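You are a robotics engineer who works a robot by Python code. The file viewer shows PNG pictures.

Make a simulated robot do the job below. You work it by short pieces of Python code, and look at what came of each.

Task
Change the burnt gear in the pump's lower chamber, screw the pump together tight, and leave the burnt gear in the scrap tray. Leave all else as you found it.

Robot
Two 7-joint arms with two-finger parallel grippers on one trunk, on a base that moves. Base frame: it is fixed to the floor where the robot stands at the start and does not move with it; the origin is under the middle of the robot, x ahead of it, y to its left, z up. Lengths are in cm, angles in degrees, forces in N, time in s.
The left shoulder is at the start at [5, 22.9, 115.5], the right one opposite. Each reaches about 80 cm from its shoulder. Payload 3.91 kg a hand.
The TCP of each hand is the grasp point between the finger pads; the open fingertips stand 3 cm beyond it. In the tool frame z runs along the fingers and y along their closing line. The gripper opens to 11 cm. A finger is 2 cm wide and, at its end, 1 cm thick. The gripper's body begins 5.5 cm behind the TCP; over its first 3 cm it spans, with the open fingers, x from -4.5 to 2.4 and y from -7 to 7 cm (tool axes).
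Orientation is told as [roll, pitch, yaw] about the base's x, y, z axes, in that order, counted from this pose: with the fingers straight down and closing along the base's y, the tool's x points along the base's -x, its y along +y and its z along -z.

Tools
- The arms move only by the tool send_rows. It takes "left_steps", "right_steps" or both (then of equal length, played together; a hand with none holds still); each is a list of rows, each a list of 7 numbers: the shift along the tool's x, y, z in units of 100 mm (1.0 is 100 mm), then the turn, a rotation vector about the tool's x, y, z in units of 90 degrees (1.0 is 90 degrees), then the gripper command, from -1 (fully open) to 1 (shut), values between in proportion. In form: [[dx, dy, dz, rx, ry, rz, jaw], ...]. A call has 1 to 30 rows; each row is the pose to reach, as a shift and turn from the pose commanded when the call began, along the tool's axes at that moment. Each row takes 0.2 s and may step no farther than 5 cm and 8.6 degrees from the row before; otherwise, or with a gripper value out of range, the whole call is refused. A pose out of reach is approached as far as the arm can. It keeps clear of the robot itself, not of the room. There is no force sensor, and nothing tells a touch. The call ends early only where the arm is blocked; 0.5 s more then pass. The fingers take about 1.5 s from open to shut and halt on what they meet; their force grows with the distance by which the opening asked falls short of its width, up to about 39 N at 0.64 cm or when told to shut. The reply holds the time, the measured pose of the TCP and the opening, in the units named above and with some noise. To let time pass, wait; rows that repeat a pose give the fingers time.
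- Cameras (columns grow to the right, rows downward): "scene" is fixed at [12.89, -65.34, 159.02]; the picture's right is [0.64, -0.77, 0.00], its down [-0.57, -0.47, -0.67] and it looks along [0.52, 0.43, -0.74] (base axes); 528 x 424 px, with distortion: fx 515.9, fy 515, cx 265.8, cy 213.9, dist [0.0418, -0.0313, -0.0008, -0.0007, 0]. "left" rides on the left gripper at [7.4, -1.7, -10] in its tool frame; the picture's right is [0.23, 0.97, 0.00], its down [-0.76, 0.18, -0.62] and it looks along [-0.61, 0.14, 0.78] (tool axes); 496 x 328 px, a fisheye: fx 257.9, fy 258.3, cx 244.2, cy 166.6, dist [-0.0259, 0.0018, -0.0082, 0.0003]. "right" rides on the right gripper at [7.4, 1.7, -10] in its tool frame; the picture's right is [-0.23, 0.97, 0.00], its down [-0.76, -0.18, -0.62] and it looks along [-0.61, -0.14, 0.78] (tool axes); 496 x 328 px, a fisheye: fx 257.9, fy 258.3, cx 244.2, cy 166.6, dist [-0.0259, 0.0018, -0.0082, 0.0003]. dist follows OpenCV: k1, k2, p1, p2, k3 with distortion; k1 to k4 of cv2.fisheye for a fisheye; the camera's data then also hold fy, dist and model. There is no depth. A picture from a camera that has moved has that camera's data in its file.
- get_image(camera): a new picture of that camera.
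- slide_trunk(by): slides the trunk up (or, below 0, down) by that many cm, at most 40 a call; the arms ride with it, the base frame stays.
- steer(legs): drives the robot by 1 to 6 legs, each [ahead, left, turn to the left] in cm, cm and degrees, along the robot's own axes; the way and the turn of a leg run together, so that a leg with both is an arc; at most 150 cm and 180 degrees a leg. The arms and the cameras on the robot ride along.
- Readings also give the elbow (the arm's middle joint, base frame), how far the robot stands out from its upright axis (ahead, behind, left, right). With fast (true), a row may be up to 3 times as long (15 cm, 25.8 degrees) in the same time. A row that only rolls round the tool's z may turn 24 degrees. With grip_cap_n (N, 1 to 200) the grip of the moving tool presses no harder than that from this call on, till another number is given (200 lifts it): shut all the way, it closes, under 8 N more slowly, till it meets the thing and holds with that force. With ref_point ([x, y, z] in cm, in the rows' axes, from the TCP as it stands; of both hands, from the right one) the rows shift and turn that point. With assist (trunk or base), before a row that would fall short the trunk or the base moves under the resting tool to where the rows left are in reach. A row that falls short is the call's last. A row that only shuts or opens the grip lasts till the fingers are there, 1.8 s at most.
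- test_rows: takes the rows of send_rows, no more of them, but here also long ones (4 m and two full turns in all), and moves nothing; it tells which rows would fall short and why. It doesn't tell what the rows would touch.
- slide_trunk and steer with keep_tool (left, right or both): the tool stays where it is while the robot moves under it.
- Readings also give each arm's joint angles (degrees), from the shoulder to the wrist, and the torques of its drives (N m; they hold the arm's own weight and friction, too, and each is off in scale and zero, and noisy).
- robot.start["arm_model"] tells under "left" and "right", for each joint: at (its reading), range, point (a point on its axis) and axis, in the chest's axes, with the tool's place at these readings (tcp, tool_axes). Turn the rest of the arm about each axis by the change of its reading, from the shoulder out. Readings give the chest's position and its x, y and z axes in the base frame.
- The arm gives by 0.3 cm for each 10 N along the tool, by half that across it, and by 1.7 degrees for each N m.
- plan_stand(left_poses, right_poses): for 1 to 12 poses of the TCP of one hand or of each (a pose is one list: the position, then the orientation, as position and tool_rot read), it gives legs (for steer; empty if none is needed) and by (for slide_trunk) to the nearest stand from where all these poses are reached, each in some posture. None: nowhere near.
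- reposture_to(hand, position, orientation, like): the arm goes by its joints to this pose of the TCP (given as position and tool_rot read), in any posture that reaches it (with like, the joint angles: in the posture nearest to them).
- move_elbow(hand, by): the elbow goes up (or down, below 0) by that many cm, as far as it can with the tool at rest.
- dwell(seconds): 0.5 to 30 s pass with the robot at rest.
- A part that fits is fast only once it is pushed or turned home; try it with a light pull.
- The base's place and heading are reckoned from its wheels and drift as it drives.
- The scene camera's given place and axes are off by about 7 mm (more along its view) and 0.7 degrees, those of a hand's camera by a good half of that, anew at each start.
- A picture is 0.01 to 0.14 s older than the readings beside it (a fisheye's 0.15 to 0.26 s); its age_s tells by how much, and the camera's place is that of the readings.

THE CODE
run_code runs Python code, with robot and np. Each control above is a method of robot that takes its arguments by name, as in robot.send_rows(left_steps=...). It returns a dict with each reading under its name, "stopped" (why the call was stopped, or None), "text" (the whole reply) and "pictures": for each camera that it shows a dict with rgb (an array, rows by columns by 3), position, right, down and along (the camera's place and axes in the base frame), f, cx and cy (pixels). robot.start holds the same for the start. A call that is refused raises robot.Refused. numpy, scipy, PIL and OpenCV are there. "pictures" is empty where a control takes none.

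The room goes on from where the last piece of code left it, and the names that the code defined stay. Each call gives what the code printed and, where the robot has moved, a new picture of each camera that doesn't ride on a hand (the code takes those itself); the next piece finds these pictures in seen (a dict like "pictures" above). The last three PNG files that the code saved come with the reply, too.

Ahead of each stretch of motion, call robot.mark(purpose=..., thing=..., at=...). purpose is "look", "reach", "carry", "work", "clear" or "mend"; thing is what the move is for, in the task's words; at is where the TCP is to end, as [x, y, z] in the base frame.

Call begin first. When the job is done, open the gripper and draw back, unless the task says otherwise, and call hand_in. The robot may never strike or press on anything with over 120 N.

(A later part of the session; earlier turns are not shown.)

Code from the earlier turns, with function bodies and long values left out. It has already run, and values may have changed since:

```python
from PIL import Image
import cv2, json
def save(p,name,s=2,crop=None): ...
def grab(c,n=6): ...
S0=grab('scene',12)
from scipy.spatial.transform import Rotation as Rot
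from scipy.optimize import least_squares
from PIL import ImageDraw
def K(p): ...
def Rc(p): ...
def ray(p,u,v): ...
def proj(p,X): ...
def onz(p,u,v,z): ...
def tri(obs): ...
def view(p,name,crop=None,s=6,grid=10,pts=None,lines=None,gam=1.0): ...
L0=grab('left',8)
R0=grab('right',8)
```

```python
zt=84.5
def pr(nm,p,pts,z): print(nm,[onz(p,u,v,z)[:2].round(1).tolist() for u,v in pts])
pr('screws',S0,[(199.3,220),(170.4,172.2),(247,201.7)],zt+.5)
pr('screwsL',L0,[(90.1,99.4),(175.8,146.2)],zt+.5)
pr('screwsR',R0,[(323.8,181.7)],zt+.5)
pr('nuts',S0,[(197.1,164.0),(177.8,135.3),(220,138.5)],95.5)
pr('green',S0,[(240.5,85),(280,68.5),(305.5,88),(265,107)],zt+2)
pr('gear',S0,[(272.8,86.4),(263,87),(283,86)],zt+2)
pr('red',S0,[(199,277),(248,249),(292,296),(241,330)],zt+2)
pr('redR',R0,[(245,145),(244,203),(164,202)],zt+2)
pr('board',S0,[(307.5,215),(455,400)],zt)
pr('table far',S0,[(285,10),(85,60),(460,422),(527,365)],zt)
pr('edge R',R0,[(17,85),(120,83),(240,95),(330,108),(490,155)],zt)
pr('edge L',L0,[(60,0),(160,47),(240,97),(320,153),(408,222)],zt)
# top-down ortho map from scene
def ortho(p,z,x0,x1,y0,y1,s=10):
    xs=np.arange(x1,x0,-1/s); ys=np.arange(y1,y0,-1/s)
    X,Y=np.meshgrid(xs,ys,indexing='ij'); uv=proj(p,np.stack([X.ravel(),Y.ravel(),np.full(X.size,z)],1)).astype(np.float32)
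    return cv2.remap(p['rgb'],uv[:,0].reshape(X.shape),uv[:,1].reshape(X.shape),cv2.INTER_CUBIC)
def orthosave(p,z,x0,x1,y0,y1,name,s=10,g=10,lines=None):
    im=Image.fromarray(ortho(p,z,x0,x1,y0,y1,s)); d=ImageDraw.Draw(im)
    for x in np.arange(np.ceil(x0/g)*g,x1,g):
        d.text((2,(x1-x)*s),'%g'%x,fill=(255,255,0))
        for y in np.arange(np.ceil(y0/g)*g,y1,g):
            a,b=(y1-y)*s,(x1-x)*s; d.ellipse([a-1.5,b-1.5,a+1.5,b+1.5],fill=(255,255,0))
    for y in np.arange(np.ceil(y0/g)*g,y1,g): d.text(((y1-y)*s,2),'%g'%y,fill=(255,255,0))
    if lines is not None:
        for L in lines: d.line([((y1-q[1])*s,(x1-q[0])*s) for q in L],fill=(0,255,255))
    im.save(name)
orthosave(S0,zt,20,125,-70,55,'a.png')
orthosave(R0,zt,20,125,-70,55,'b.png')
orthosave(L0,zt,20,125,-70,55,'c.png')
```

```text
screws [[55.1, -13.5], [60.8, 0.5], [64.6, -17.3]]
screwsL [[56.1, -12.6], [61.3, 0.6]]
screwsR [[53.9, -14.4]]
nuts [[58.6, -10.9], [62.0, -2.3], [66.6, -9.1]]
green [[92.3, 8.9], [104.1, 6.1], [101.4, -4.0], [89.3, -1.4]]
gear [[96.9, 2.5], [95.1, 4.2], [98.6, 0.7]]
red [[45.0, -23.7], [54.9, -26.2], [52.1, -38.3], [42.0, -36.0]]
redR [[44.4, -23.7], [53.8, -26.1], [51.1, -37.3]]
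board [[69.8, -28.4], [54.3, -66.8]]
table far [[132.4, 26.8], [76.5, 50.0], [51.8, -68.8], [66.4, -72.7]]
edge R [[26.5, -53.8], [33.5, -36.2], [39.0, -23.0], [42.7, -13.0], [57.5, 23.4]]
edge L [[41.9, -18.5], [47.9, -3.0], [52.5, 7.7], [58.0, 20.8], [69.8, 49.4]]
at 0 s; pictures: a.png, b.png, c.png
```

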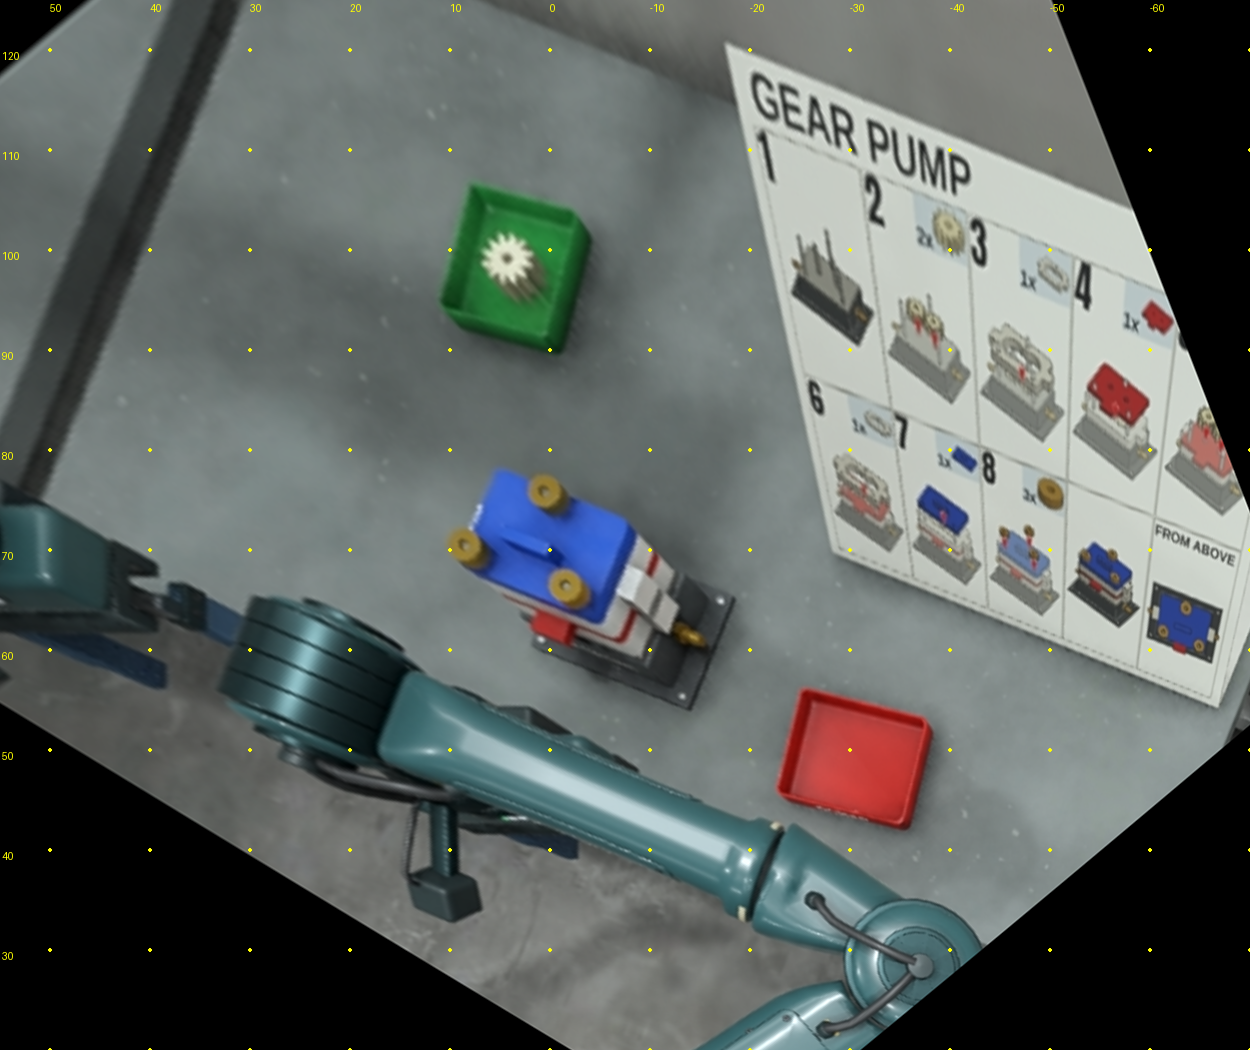

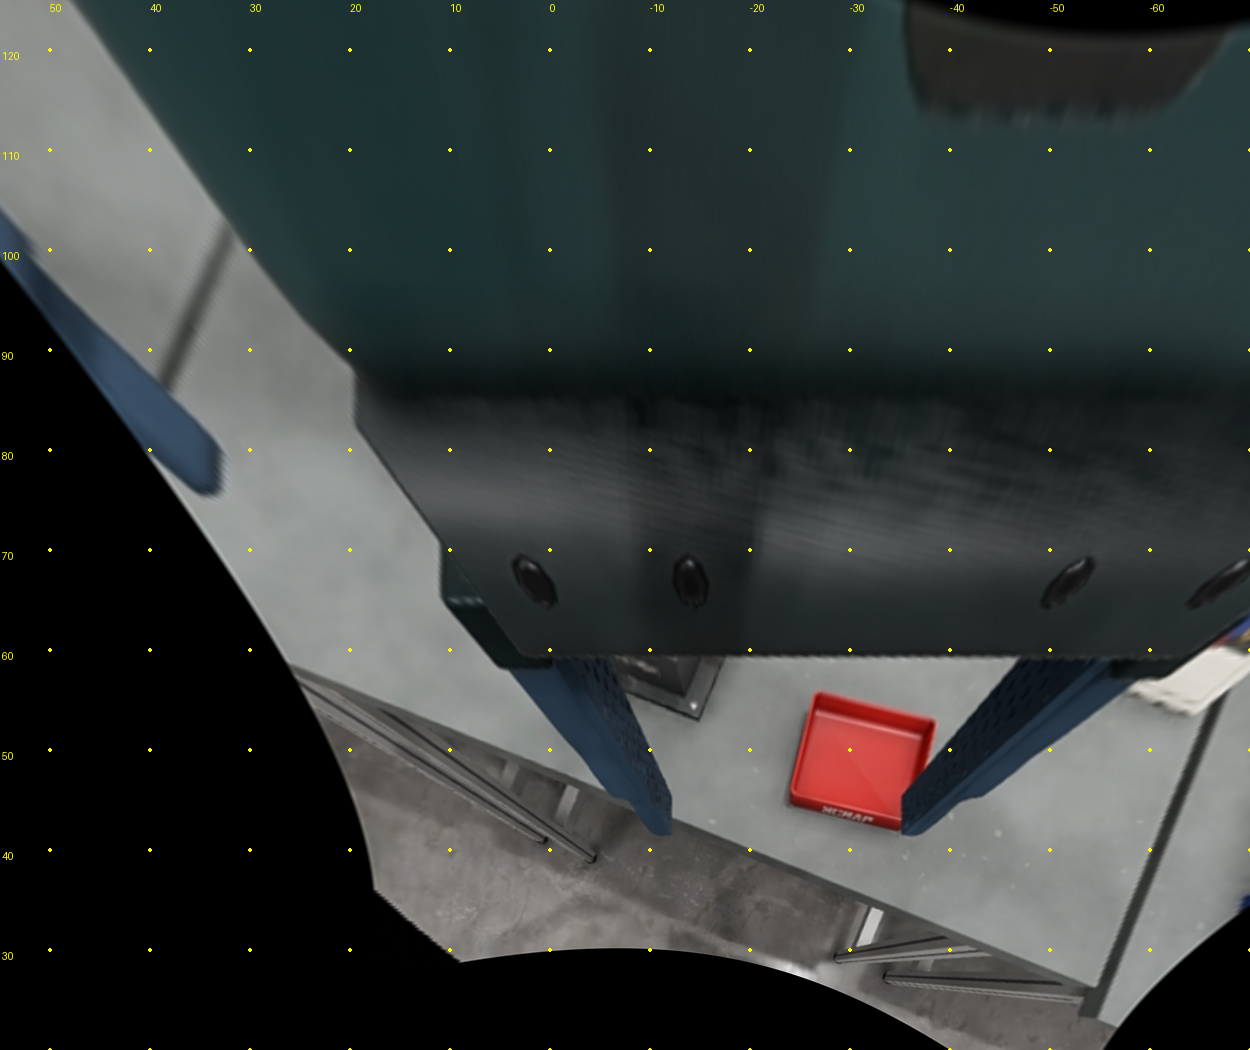

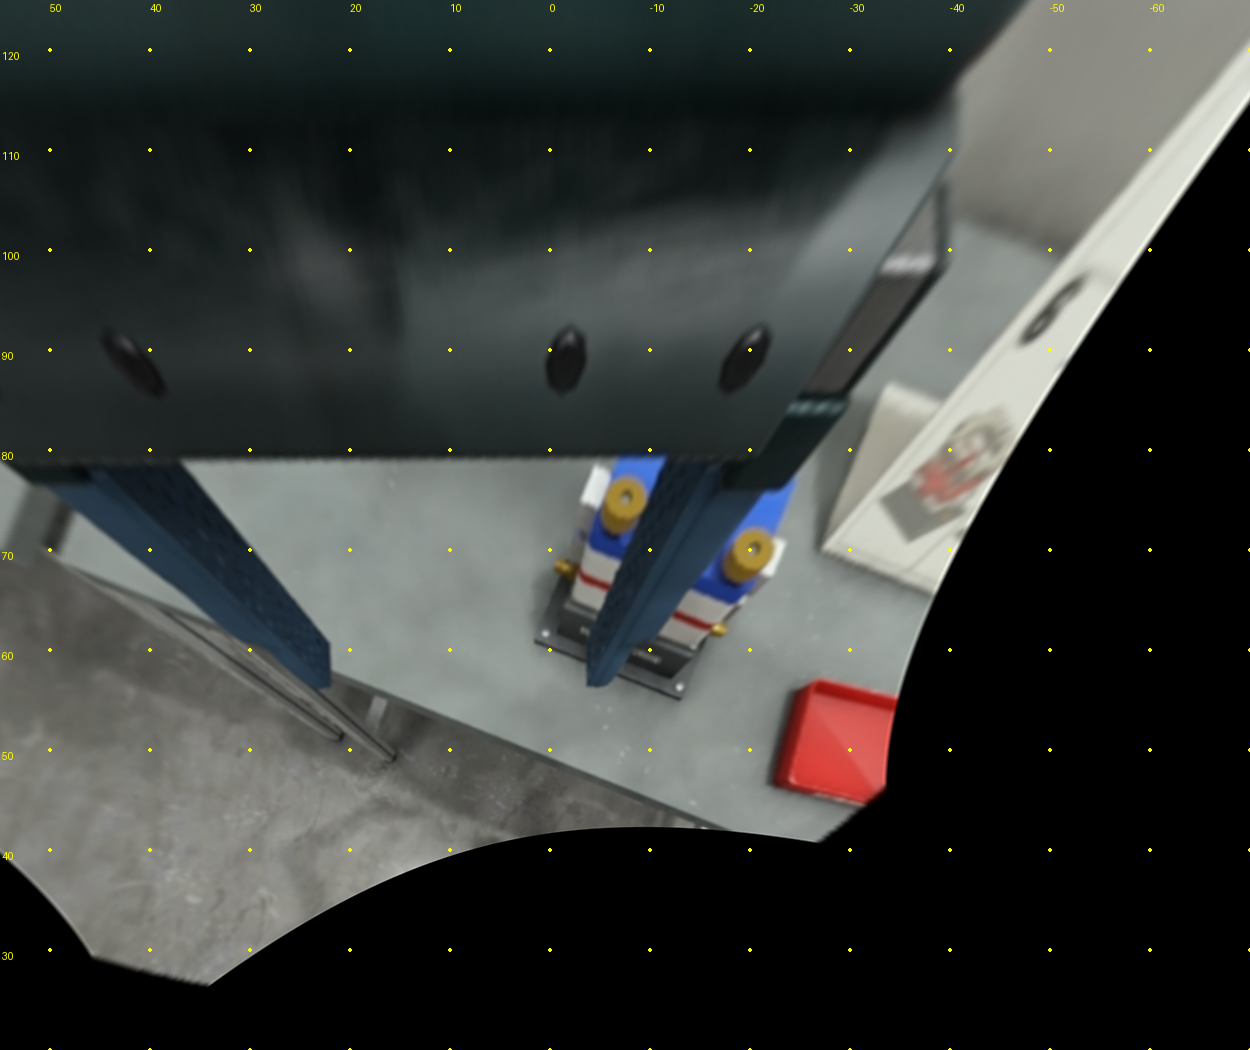

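```python
AM=robot.start['arm_model']
def fk(h,q,full=False):
    m=AM[h]; R=np.eye(3); t=np.zeros(3); pts=[]
    for i in range(7):
        a=np.array(m['axis'][i],float); a/=np.linalg.norm(a); p=np.array(m['point'][i],float)
        pts.append(R@p+t)
        Ri=Rot.from_rotvec(a*np.radians(q[i]-m['at'][i])).as_matrix()
        t=t+R@(p-Ri@p); R=R@Ri
    out=(R@np.array(m['tcp'])+t, R@np.array(m['tool_axes']).T)
    return out+(np.array(pts),) if full else out
R00=np.diag([-1.,1,-1])
def Rtool(rpy): return Rot.from_euler('xyz',rpy,degrees=True).as_matrix()@R00
def rpy_of(R): return Rot.from_matrix(R@R00.T).as_euler('xyz',degrees=True)
def ik(h,p,R,q0=None,w=0.002):
    m=AM[h]; rg=np.array(m['range']); 
    if q0 is None: q0=np.array(m['at'])
    q0=np.clip(q0,rg[:,0]+.5,rg[:,1]-.5)
    def f(q):
        a,b=fk(h,q); return np.r_[a-p,30*Rot.from_matrix(b@R.T).as_rotvec(),w*(q-q0)]
    s=least_squares(f,q0,bounds=(rg[:,0]+.1,rg[:,1]-.1)); return s.x,np.linalg.norm(s.fun[:6])
TH=-21.5
def Rz(a): return Rot.from_euler('z',a,degrees=True).as_matrix()
def T2B(u,w,z=0): return Rz(TH)@np.array([u,w,z],float)
targets=dict(nut=(61.4,15,97),nutup=(58,15,104),low=(61.4,15,92),gear=(89.2,37.8,88.5),gearup=(89,37.8,95),scrap=(56.5,-11,91),pA=(55,34,88),pB=(55,52,88),pC=(68,34,88),pD=(68,52,88),pE=(78,15,88))
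for (cu,cw,hd,cz) in [(27,14,0,125),(23,13,-18,125),(23,13,-18,120),(25,12,-12,122)]:
    print('stand',cu,cw,hd,cz)
    for k,t in targets.items():
        p=Rz(-hd)@(np.array(t)-[cu,cw,cz]); q,e=ik('left',p,Rtool([0,0,90-hd]),np.array([70,30,-60,100,-90,90,-20.]))
        print('  ',k,q.round(0),round(e,2),'elbow z',round(fk('left',q,True)[2][3][2]+cz))
poses=[list(T2B(*targets[k]))+[0,0,TH+90] for k in ['nut','low','gear','pA','pC']]
print(robot.plan_stand(left_poses=poses)['text'])
```

```text
stand 27 14 0 125
   nut [  65.   18.  -82.  111. -112.   98.   -0.] 0.0 elbow z 113
   nutup [  72.   17.  -78.  120. -102.  104.    9.] 0.0 elbow z 116
   low [  60.   19.  -85.  108. -119.   94.   -3.] 0.0 elbow z 110
   gear [  70.   16.  -77.   31. -107.   77.  -75.] 0.0 elbow z 115
   gearup [  74.   22.  -76.   44. -106.   85.  -69.] 0.0 elbow z 117
   scrap [  58.  -23.  -90.   69. -122.   88.    2.] 3.33 elbow z 110
   pA [  45.   57.  -83.  130. -128.   82.  -16.] 0.0 elbow z 112
   pB [  45.   87.  -83.  122. -114.   60.  -48.] 0.0 elbow z 123
   pC [  55.   47.  -79.  105. -117.   82.  -32.] 0.0 elbow z 112
   pD [  51.   68.  -74.   98. -107.   72.  -59.] 0.0 elbow z 117
   pE [  65.    7.  -84.   63. -114.   82.  -33.] 0.0 elbow z 112
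stand 23 13 -18 125
   nut [  60.   42.  -74.  121. -112.   97.    3.] 0.0 elbow z 113
   nutup [  67.   40.  -70.  130. -101.  104.   13.] 0.0 elbow z 116
   low [  55.   41.  -77.  117. -118.   92.    1.] 0.0 elbow z 111
   gear [  63.   44.  -71.   48. -104.   77.  -70.] 0.0 elbow z 115
   gearup [  67.   49.  -70.   57. -104.   85.  -66.] 0.0 elbow z 117
   scrap [  63.   -8.  -86.   73. -118.   89.    8.] 0.0 elbow z 111
   pA [  40.   80.  -84.  135. -128.   67.  -10.] 0.0 elbow z 120
   pB [  46.  107.  -97.  122. -110.   42.  -48.] 0.0 elbow z 130
   pC [  48.   71.  -75.  111. -112.   71.  -30.] 0.0 elbow z 117
   pD [ 48.  91. -83. 100. -96.  55. -61.] 0.0 elbow z 124
   pE [  61.   33.  -77.   77. -113.   81.  -28.] 0.0 elbow z 112
stand 23 13 -18 120
   nut [  65.   42.  -71.  123. -104.  102.    5.] 0.0 elbow z 110
   nutup [ 74.  40. -67. 130. -91. 108.  15.] 0.0 elbow z 114
   low [  60.   42.  -74.  121. -112.   97.    3.] 0.0 elbow z 108
   gear [  66.   48.  -70.   55. -104.   83.  -67.] 0.0 elbow z 112
   gearup [  72.   51.  -68.   61. -103.   91.  -65.] 0.0 elbow z 114
   scrap [  68.   -7.  -83.   77. -113.   94.   10.] 0.0 elbow z 109
   pA [  47.   85.  -81.  141. -120.   72.  -11.] 0.0 elbow z 117
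   pB [  53.  115.  -95.  128. -103.   50.  -55.] 0.0 elbow z 126
   pC [  52.   74.  -72.  116. -108.   77.  -29.] 0.0 elbow z 114
   pD [ 54.  96. -81. 105. -94.  63. -61.] 0.0 elbow z 121
   pE [  65.   35.  -75.   82. -110.   87.  -27.] 0.0 elbow z 109
stand 25 12 -12 122
   nut [  64.   36.  -74.  122. -108.  101.    4.] 0.0 elbow z 111
   nutup [ 73.  34. -70. 129. -95. 107.  14.] 0.0 elbow z 115
   low [  59.   36.  -78.  119. -115.   96.    1.] 0.0 elbow z 109
   gear [  67.   41.  -72.   52. -105.   81.  -68.] 0.0 elbow z 113
   gearup [  72.   44.  -71.   59. -104.   89.  -65.] 0.0 elbow z 115
   scrap [  66.  -13.  -87.   75. -115.   92.    9.] 0.0 elbow z 110
   pA [  44.   78.  -81.  139. -124.   74.  -13.] 0.0 elbow z 116
   pB [  50.  107.  -92.  126. -107.   51.  -53.] 0.0 elbow z 127
   pC [  51.   67.  -74.  114. -111.   78.  -31.] 0.0 elbow z 114
   pD [ 51.  88. -78. 103. -98.  64. -61.] 0.0 elbow z 120
   pE [  64.   28.  -78.   80. -112.   85.  -28.] 0.0 elbow z 110
legs: [[30.0, -7.5, 0.0], [0.0, 0.0, -15.0]]
by: 0.0
at 0 s; pictures: scene
```

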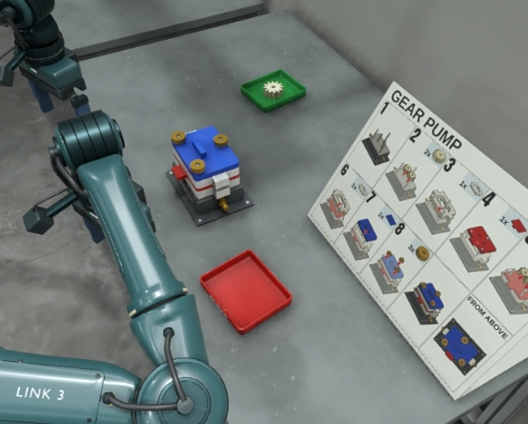

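```python
def show(r,h='left'):
    print(r.get('stopped'),'t',r['time'],r[h+'_position'],r[h+'_tool_rot'],'gap',r[h+'_finger_gap'],'q',r[h+'_joint angles'],'tq',r[h+'_joint torques'],'chest',r['chest position'][2])
robot.mark(purpose='reach',thing='pump',at=[67,-21,115])
r=robot.slide_trunk(by=10.5); show(r)
r=robot.steer(legs=[[23.7,12.4,-39.5]]); show(r); print(r['text'])
L1=grab('left'); R1=grab('right'); ST1=r
view(L1,'a.png',s=3,grid=20); view(R1,'b.png',s=3,grid=20)
```

```text
None t 1.8 [47.43, 7.11, 114.26] [0.0, 0.0, 0.1] gap 10.99 q [88.7, 22.8, -75.2, 90.2, -91.2, 104.3, -112.9] tq [10.78, -0.47, 4.91, 1.47, 0.19, 0.26, 0.16] chest 126.06
None t 4.1 [67.6, -19.73, 114.38] [0.0, 0.0, -37.9] gap 10.99 q [88.8, 22.8, -75.2, 90.1, -91.1, 104.4, -112.9] tq [10.37, 0.25, 4.72, 1.96, -0.02, 0.05, 0.31] chest 126.12
time: 4.1
left_position: [67.6, -19.73, 114.38]
left_tool_rot: [0.0, 0.0, -37.9]
left_finger_gap: 10.99
left_joint angles: [88.8, 22.8, -75.2, 90.1, -91.1, 104.4, -112.9]
left_joint torques: [10.37, 0.25, 4.72, 1.96, -0.02, 0.05, 0.31]
left_elbow: [73.07, 8.71, 126.17]
right_position: [40.36, -35.21, 111.82]
right_tool_rot: [0.2, 0.0, -37.9]
right_finger_gap: 11.03
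right_joint angles: [63.0, 51.8, -48.5, 126.9, -92.0, 115.1, -111.3]
right_joint torques: [6.7, 0.96, 4.18, 1.02, -0.1, -0.03, 0.06]
right_elbow: [15.89, -47.32, 117.96]
trunk travel left (down, up): [-48.1, 2.2]
robot x, y, heading: [25.9, 3.72, -38.1]
stands out: [51.9, 29.5, 39.7, 53.3]
chest position: [25.76, 3.88, 126.12]
chest axes: [[0.7884, -0.6151, 0.0007], [0.6151, 0.7884, 0.0001], [-0.0006, 0.0004, 1.0]]
at 4 s; pictures: scene, a.png, b.png
```

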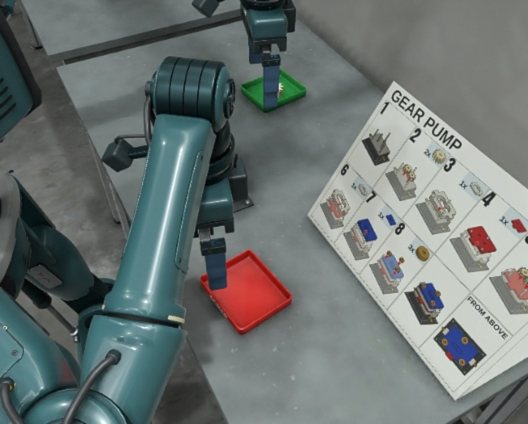

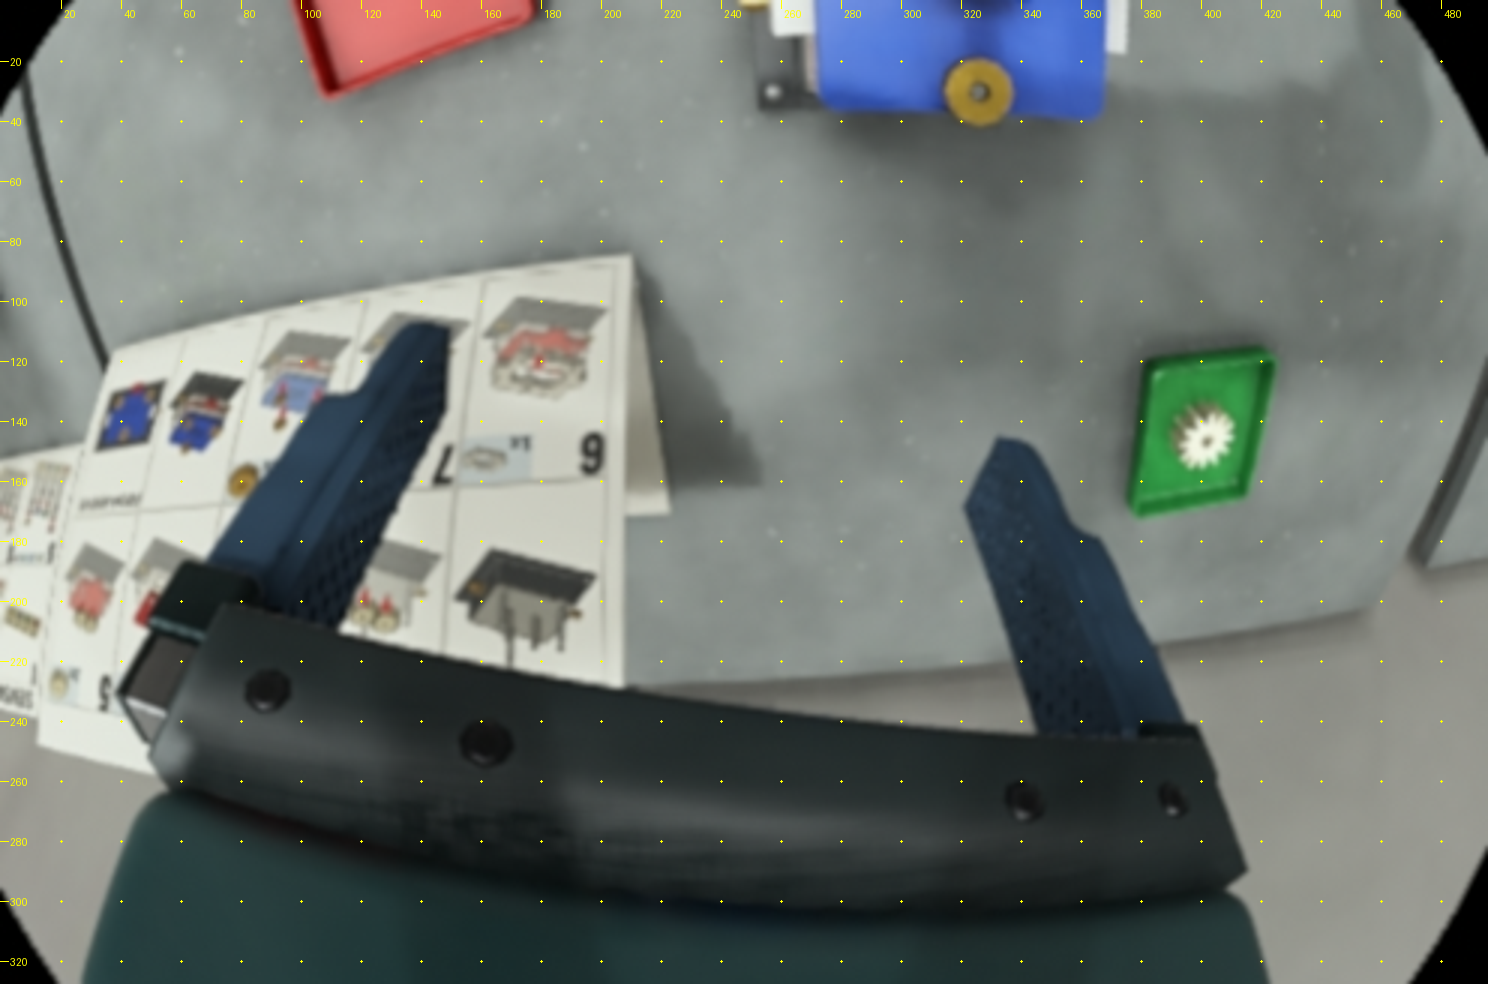

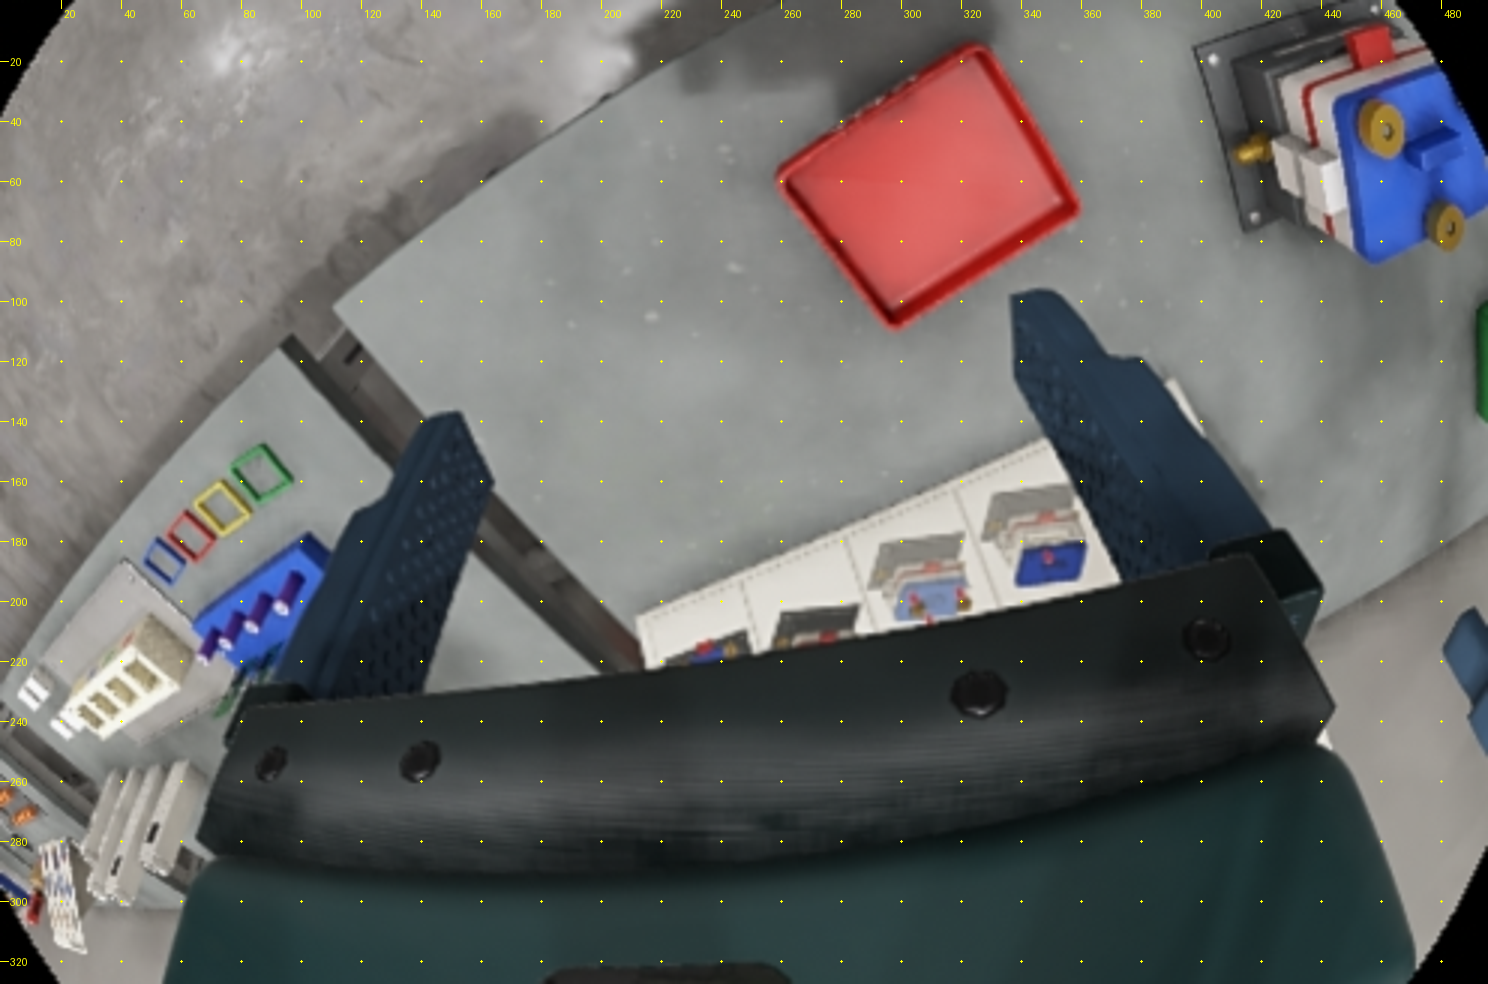

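```python
from scipy.spatial.transform import Slerp
def readings(n=8):
    return [robot.get_image(camera='left') for i in range(n)]
def pose(h='left',n=8,rs=None):
    rs=rs or readings(n)
    p=np.mean([r[h+'_position'] for r in rs],0)
    R=Rot.from_matrix([Rtool(r[h+'_tool_rot']) for r in rs]).mean().as_matrix()
    return p,R
r=robot.get_image(camera='left'); print([k for k in r])
```

```text
['stopped', 'text', 'taken', 'pictures']
at 4 s; pictures: none, as the robot has not moved
```

```python
print(r['text'],r['taken'])
for i in range(5):
    p=robot.get_image(camera='left')['pictures']['left']; print(p['position'],p['along'],p['right'])
def cam_in_tool(p,st,h):
    R=Rtool(st[h+'_tool_rot']); return R.T@(p['position']-st[h+'_position']), (Rc(p)@R)
print(cam_in_tool(L1,ST1,'left')); print(cam_in_tool(L0,robot.start,'left'))
t=robot.test_rows(left_steps=[[0,0,0,0,0,0,-1]]); print(t)
```

```text
taken 
[ 60.76 -16.66 124.47] [ 0.5652 -0.2619 -0.7823] [ 4.203e-01  9.073e-01 -1.000e-04]
[ 60.76 -16.66 124.47] [ 0.5652 -0.2619 -0.7823] [ 4.203e-01  9.073e-01 -1.000e-04]
[ 60.76 -16.66 124.47] [ 0.5652 -0.2619 -0.7823] [ 4.203e-01  9.073e-01 -1.000e-04]
[ 60.76 -16.66 124.47] [ 0.5652 -0.2619 -0.7823] [ 4.203e-01  9.073e-01 -1.000e-04]
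[ 60.76 -16.66 124.47] [ 0.5652 -0.2619 -0.7823] [ 4.203e-01  9.073e-01 -1.000e-04]
(array([  7.2831907 ,  -1.77922263, -10.09      ]), array([[ 2.25704975e-01,  9.74195697e-01,  9.25262869e-05],
       [-7.62102838e-01,  1.76625741e-01, -6.22898557e-01],
       [-6.06841436e-01,  1.40520789e-01,  7.82302613e-01]]))
(array([  7.30313047,  -1.78725636, -10.        ]), array([[ 0.22745729,  0.97378534,  0.00230252],
       [-0.76133311,  0.17930585, -0.62307407],
       [-0.60715325,  0.13996975,  0.78215945]]))
{'stopped': None, 'text': 'every row is in reach', 'every row is in reach': '', 'pictures': {}}
at 4 s; pictures: scene
```

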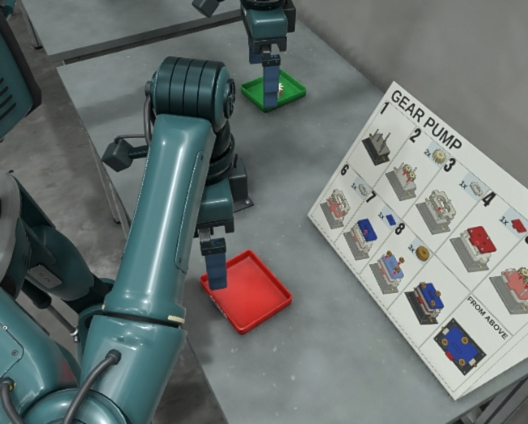

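```python
CMD={'left':[np.array(ST1['left_position']),Rtool(ST1['left_tool_rot']),11.0],'right':[np.array(ST1['right_position']),Rtool(ST1['right_tool_rot']),11.0]}
PAIRS={'left':[(L0,robot.start),(L1,ST1)],'right':[(R0,robot.start),(R1,ST1)]}
LAST=ST1
def camoff(h='left'):
    c=[cam_in_tool(p,s,h) for p,s in PAIRS[h]]
    return np.mean([a for a,b in c],0), Rot.from_matrix([b for a,b in c]).mean().as_matrix()
def toolpose(p,h='left'):
    t,C=camoff(h); R=Rc(p).T@C
    return p['position']-R@t,R
def jaw(g): return float(np.clip(1-2*g/11.,-1,1))
def Ry(yaw): return Rtool([0,0,yaw])
def path(h,wps,step=3.5,ang=8.0,n=None,ease=True,smooth=0):
    # wps: list of (pos, R or yaw, gap); smooth polyline from CMD
    P=[CMD[h][0]];Rs=[CMD[h][1]];G=[CMD[h][2]]
    for w in wps:
        P.append(np.array(w[0],float)); R=w[1] if len(w)>1 else None
        Rs.append(Rs[-1] if R is None else (Ry(R) if np.isscalar(R) else R))
        G.append(w[2] if len(w)>2 and w[2] is not None else G[-1])
    c=[0]
    for i in range(1,len(P)):
        st=wps[i-1][3] if len(wps[i-1])>3 else step
        a=np.degrees(Rot.from_matrix(Rs[i-1].T@Rs[i]).magnitude())
        c.append(c[-1]+max(np.linalg.norm(P[i]-P[i-1])/st,a/ang,1e-3))
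    c=np.array(c); N=n or max(1,int(np.ceil(c[-1]-1e-6)))
    sl=Slerp(c,Rot.from_matrix(Rs)); P=np.array(P); out=[]
    for s in np.linspace(0,c[-1],N+1)[1:]:
        s=min(s,c[-1])
        out.append([np.array([np.interp(s,c,P[:,k]) for k in range(3)]),sl(s).as_matrix(),float(np.interp(s,c,G))])
    for k in range(smooth):
        Q=[CMD[h][0]]+[o[0] for o in out]
        for i in range(len(out)-1): out[i][0]=.25*Q[i]+.5*Q[i+1]+.25*Q[i+2]
    return out
def rows(h,seq):
    p0,R0,_=CMD[h]
    return [list(map(float,np.r_[R0.T@(p-p0)/10,Rot.from_matrix(R0.T@R).as_rotvec()/(np.pi/2),jaw(g)])) for p,R,g in seq]
def send(left=None,right=None,quiet=False,**kw):
    global LAST
    seqs={k:v for k,v in (('left',left),('right',right)) if v}
    N=len(next(iter(seqs.values()))); nc=int(np.ceil(N/30)); sz=int(np.ceil(N/nc))
    for i in range(0,N,sz):
        r=robot.send_rows(**{h+'_steps':rows(h,s[i:i+sz]) for h,s in seqs.items()},**kw); LAST=r
        for h,s in seqs.items(): CMD[h]=list(s[i:i+sz][-1])
        if r['stopped']:
            print('STOPPED',r['text']); raise RuntimeError('stopped')
    if not quiet:
        for h in seqs:
            show(r,h)
    return r
def go(wps,h='left',step=3.5,ang=8.0,n=None,smooth=0,**kw): return send(**{h:path(h,wps,step,ang,n,smooth=smooth)},**kw)
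def test(left=None,right=None):
    print(robot.test_rows(**{h+'_steps':rows(h,s) for h,s in (('left',left),('right',right)) if s})['text'])
PICS={}
def snap(name,h='left',n=5,pair=True):
    p=grab(h,n); p['st']=LAST; p['cmd']=list(CMD[h]); PICS[name]=p
    if pair: PAIRS[h].append((p,LAST))
    a,R=toolpose(p,h); print(name,'tool',a.round(2),rpy_of(R).round(2),'cmd',CMD[h][0].round(2),rpy_of(CMD[h][1]).round(2))
    return p
PICS['L1']=L1
CH=np.array(ST1['chest position']); HD=-38.0
rp=np.r_[(CH+Rz(HD)@np.array([17,-38,0]))[:2],99]
print(rp, Rz(-TH)@rp)
a=path('left',[([61,-13,110],15,8.5)],n=9); b=path('right',[(rp,None,11)],n=9)
test(a,b)
```

```text
[ 15.76104675 -36.53065372  99.        ] [ 28.05288419 -28.21231902  99.        ]
right hand would fall short: row 5, 6, 7, 8, 9 (row 5: joint 4 at its end (1 is at the shoulder); short by 2.1 cm and 0.0 degrees; the last pose is in reach with the trunk moved by -25.0 cm; with assist the robot looks for a place from which the rows are in reach)
at 4 s; pictures: scene
```

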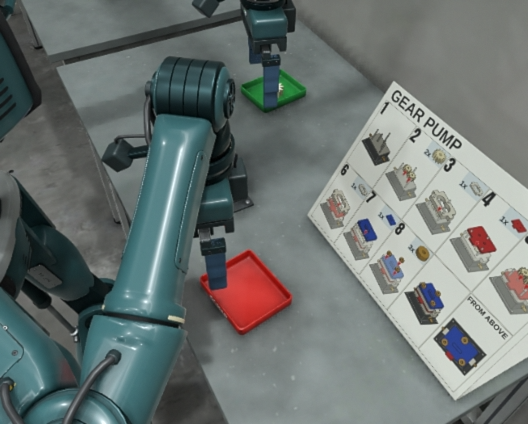

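```python
for rel,z in [((22,-42),94),((20,-40),90),((24,-44),97),((16,-44),92)]:
    rp=np.r_[(CH+Rz(HD)@np.array([*rel,0]))[:2],z]
    q,e=ik('right',np.array([*rel,z-CH[2]]),Ry(0)); pts=fk('right',q,True)[2]@Rz(HD).T+CH
    print(rp.round(1),(Rz(-TH)@rp).round(1),q.round(),'elbow',pts[3].round(),proj(S0,[pts[3],pts[5],rp]).round().tolist())
    test(None,path('right',[(rp,None,11)],n=9))
```

```text
[ 17.2 -42.8  94. ] [ 31.7 -33.5  94. ] [  46.  106.  -85.  131. -108.   55. -148.] elbow [ -7. -38. 131.] [[-402.0, 561.0], [101.0, 414.0], [140.0, 478.0]]
every row is in reach
[ 16.9 -40.   90. ] [ 30.4 -31.   90. ] [  38.  101.  -87.  132. -120.   49. -137.] elbow [ -5. -40. 129.] [[-366.0, 584.0], [90.0, 414.0], [128.0, 474.0]]
every row is in reach
[ 17.6 -45.6  97. ] [ 33.1 -36.   97. ] [  52.  107.  -82.  128. -100.   61. -155.] elbow [ -7. -38. 131.] [[-409.0, 553.0], [118.0, 418.0], [154.0, 485.0]]
every row is in reach
[ 11.3 -40.6  92. ] [ 25.4 -33.7  92. ] [  44.  113.  -95.  133. -115.   43. -151.] elbow [ -8. -36. 133.] [[-412.0, 496.0], [36.0, 460.0], [90.0, 514.0]]
every row is in reach
at 4 s; pictures: scene
```

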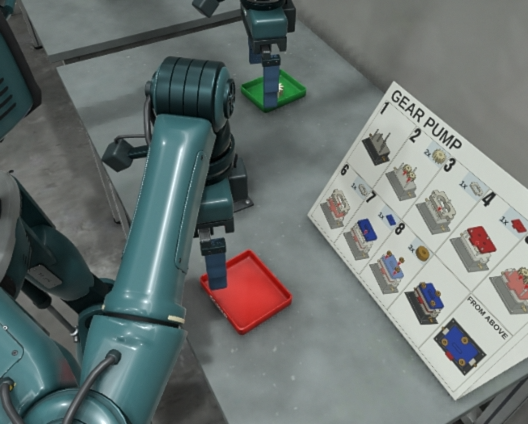

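```python
robot.mark(purpose='reach',thing='first thumb nut',at=[58.7,-10.8,104])
a=path('left',[([62,-12,109],20,8.0)],n=9); b=path('right',[([17.6,-45.6,97],None,11)],n=9)
send(a,b); L2=snap('L2')
go([([58.7,-10.8,104],68.5,5.5)]); L3=snap('L3')
view(L2,'a.png',s=3,grid=20); view(L3,'b.png',s=3,grid=20)
```

```text
None t 6.5 [62.12, -12.06, 109.02] [-0.1, -0.2, 19.7] gap 7.99 q [85.1, 34.6, -81.1, 116.0, -91.2, 97.4, -41.3] tq [8.77, -0.62, 4.27, 0.98, 0.17, 0.25, 0.14] chest 126.11
None t 6.5 [17.52, -45.47, 97.05] [0.2, 0.0, -37.9] gap 11.03 q [43.9, 108.0, -75.9, 128.7, -99.1, 58.1, -155.0] tq [1.79, 5.29, 3.91, 1.45, -0.16, 0.15, 0.1] chest 126.11
L2 tool [ 62.18 -12.05 108.97] [-0.06 -0.21 19.74] cmd [ 62. -12. 109.] [ 0.  0. 20.]
None t 8.3 [58.68, -10.96, 104.06] [0.0, 0.1, 68.7] gap 5.46 q [78.4, 33.6, -83.9, 121.5, -98.5, 94.7, 13.6] tq [8.23, -0.49, 4.0, 2.76, 0.05, 0.18, 0.29] chest 126.11
L3 tool [ 58.58 -11.17 104.17] [ 0.    0.08 68.66] cmd [ 58.7 -10.8 104. ] [ 0.   0.  68.5]
at 8 s; pictures: scene, a.png, b.png
```

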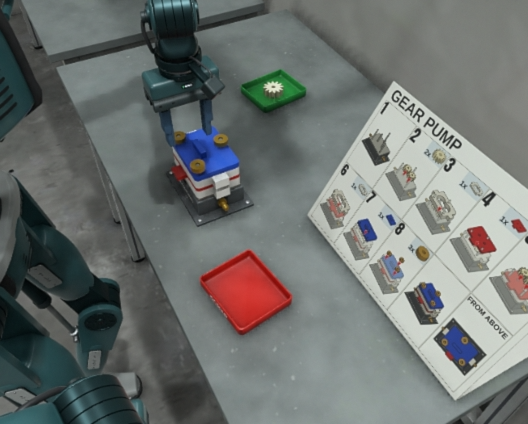

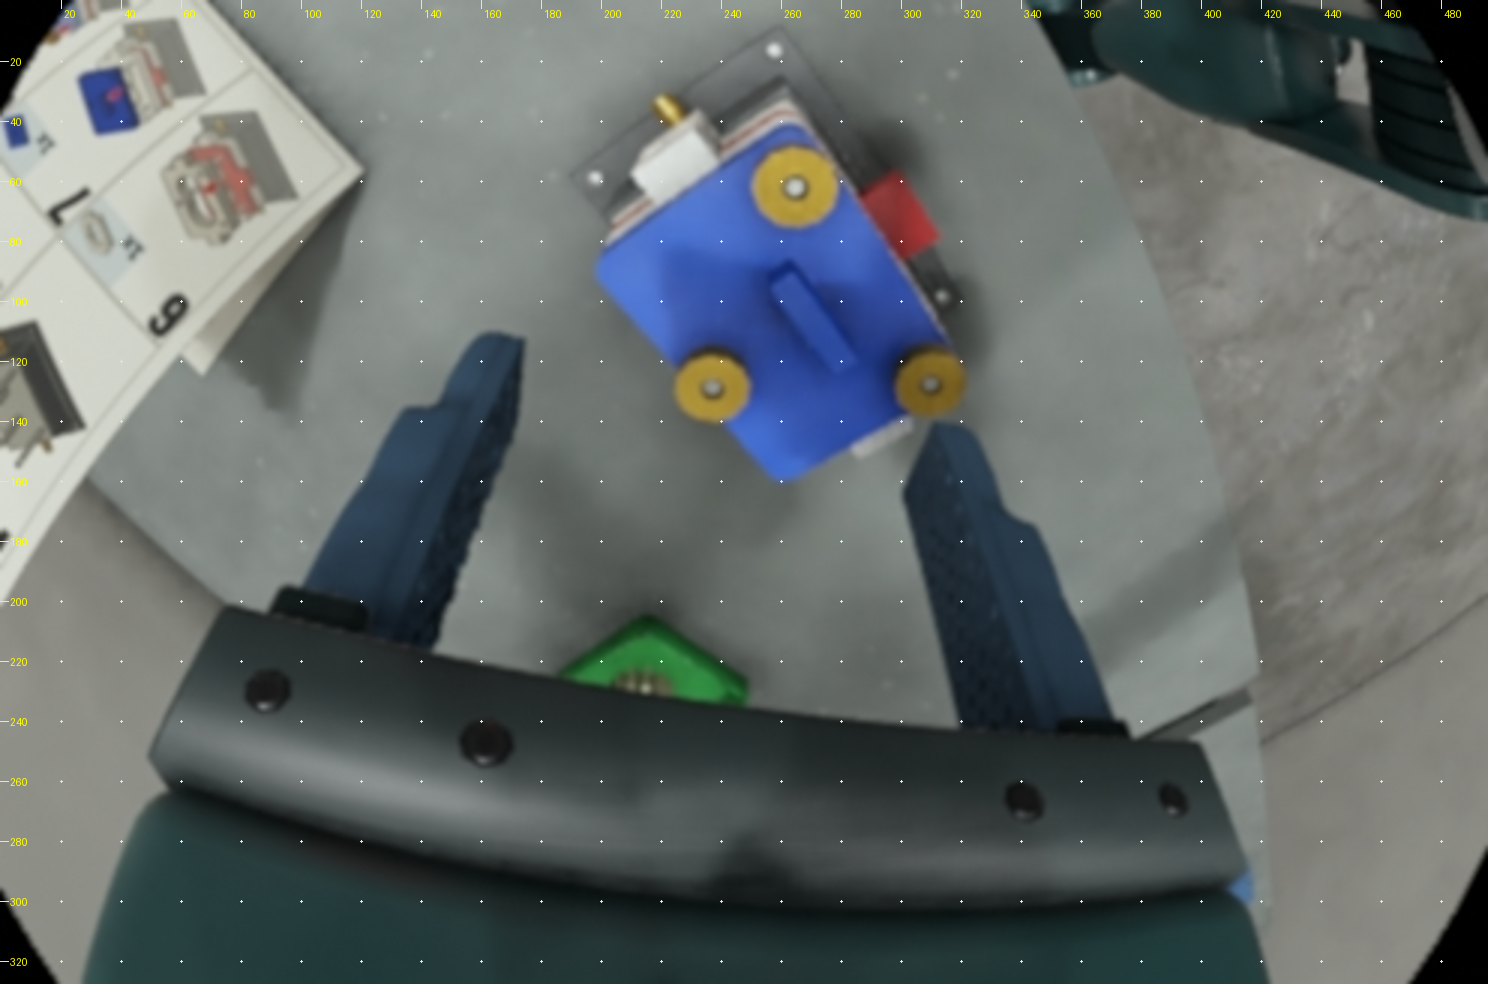

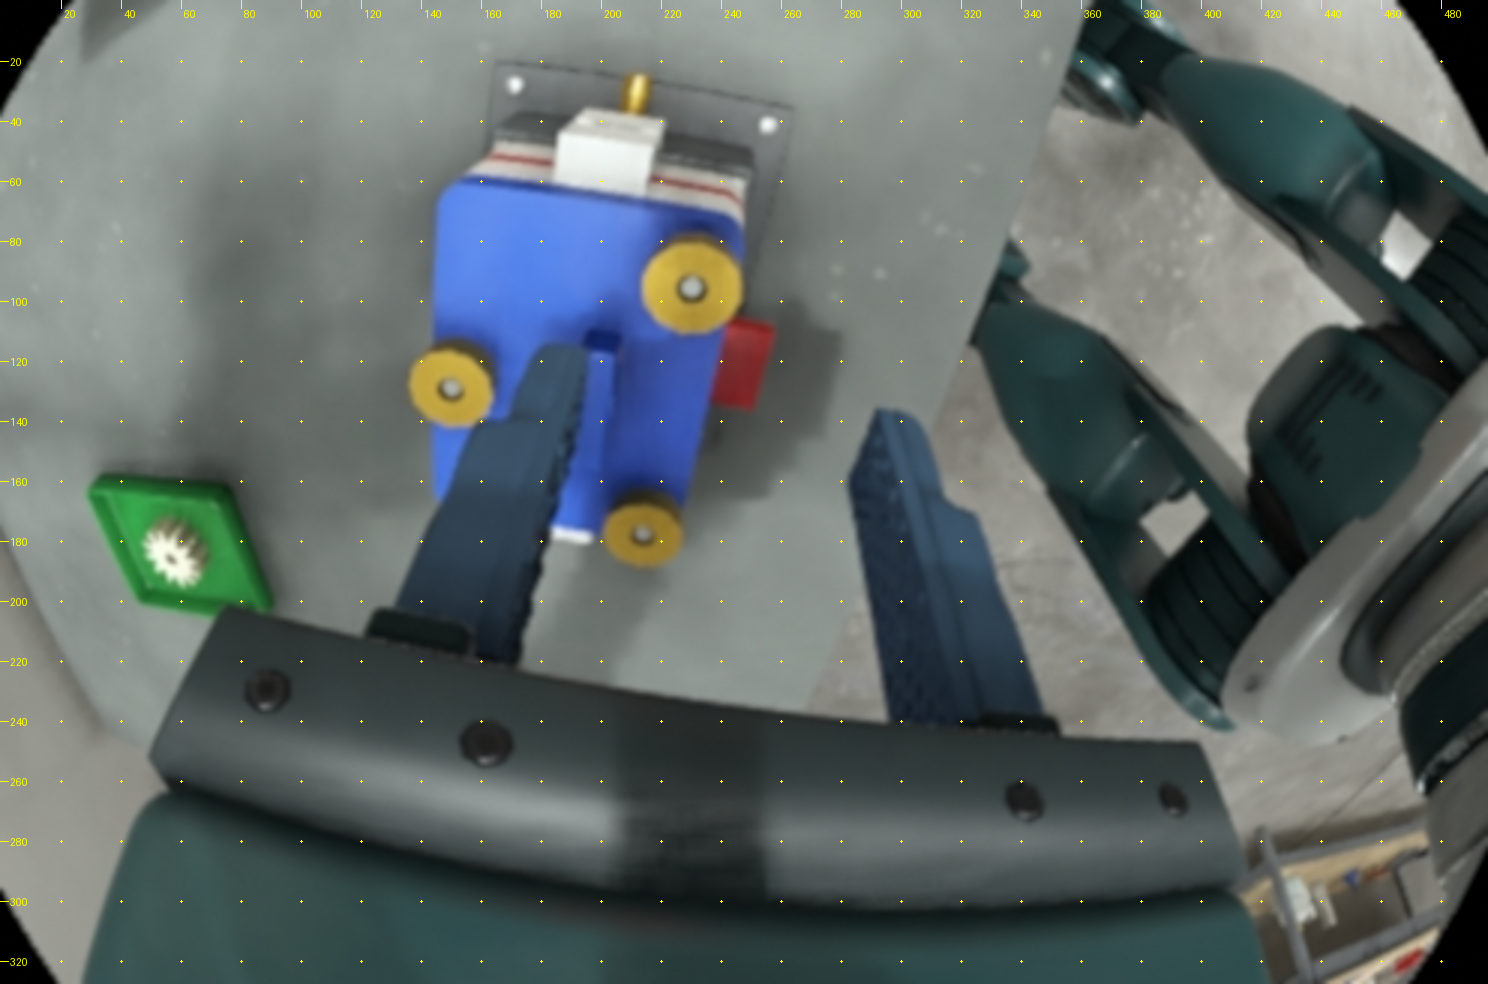

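```python
print(LAST['pictures'].keys())
for k,v in LAST['pictures'].items(): print(k,{a:b for a,b in v.items() if a in('position','along','right','age_s')})
for p,s in PAIRS['left']:
    t,C=cam_in_tool(p,s,'left'); print(t.round(2),Rot.from_matrix(C).as_euler('xyz',degrees=True).round(2))
for i in range(3):
    p=robot.get_image(camera='left')['pictures']['left']; print(p['position'],p['along'],p['right'],p['age_s'])
print(L3['position'])
for s in [robot.start,ST1,L2['st'],L3['st']]:
    a,R=fk('left',s['left_joint angles']); A=np.array(s['chest axes']).T
    print((A@a+s['chest position']).round(2),s['left_position'],rpy_of(A@R).round(2),s['left_tool_rot'])
view(L2,'a.png',(180,0,340,170),7); view(L3,'b.png',(125,10,285,200),7)
```

```text
dict_keys([])
[  7.3   -1.79 -10.  ] [ 10.15  37.38 -73.37]
[  7.28  -1.78 -10.09] [ 10.18  37.36 -73.5 ]
[ 7.2  -1.81 -9.96] [ 10.28  37.38 -73.36]
[  7.58  -1.77 -10.16] [ 10.16  37.42 -73.47]
[ 57.58 -18.65 114.23] [ 0.0896  0.6157 -0.7828] [-9.897e-01  1.433e-01 -6.000e-04] 0.169
[ 57.58 -18.65 114.23] [ 0.0896  0.6157 -0.7828] [-9.897e-01  1.433e-01 -6.000e-04] 0.169
[ 57.58 -18.65 114.23] [ 0.0896  0.6157 -0.7828] [-9.897e-01  1.433e-01 -6.000e-04] 0.169
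[ 57.58 -18.65 114.23]
[ 47.55   7.2  103.94] [47.48, 7.19, 103.93] [-0.09  0.01  0.06] [0.0, 0.0, 0.1]
[ 67.63 -19.71 114.44] [67.6, -19.73, 114.38] [ 6.000e-02 -1.000e-02 -3.788e+01] [0.0, 0.0, -37.9]
[ 62.18 -12.14 108.89] [62.12, -12.06, 109.02] [-0.08 -0.26 19.73] [-0.1, -0.2, 19.7]
[ 58.81 -11.06 104.07] [58.68, -10.96, 104.06] [-7.000e-02  2.000e-02  6.859e+01] [0.0, 0.1, 68.7]
at 8 s; pictures: a.png, b.png
```

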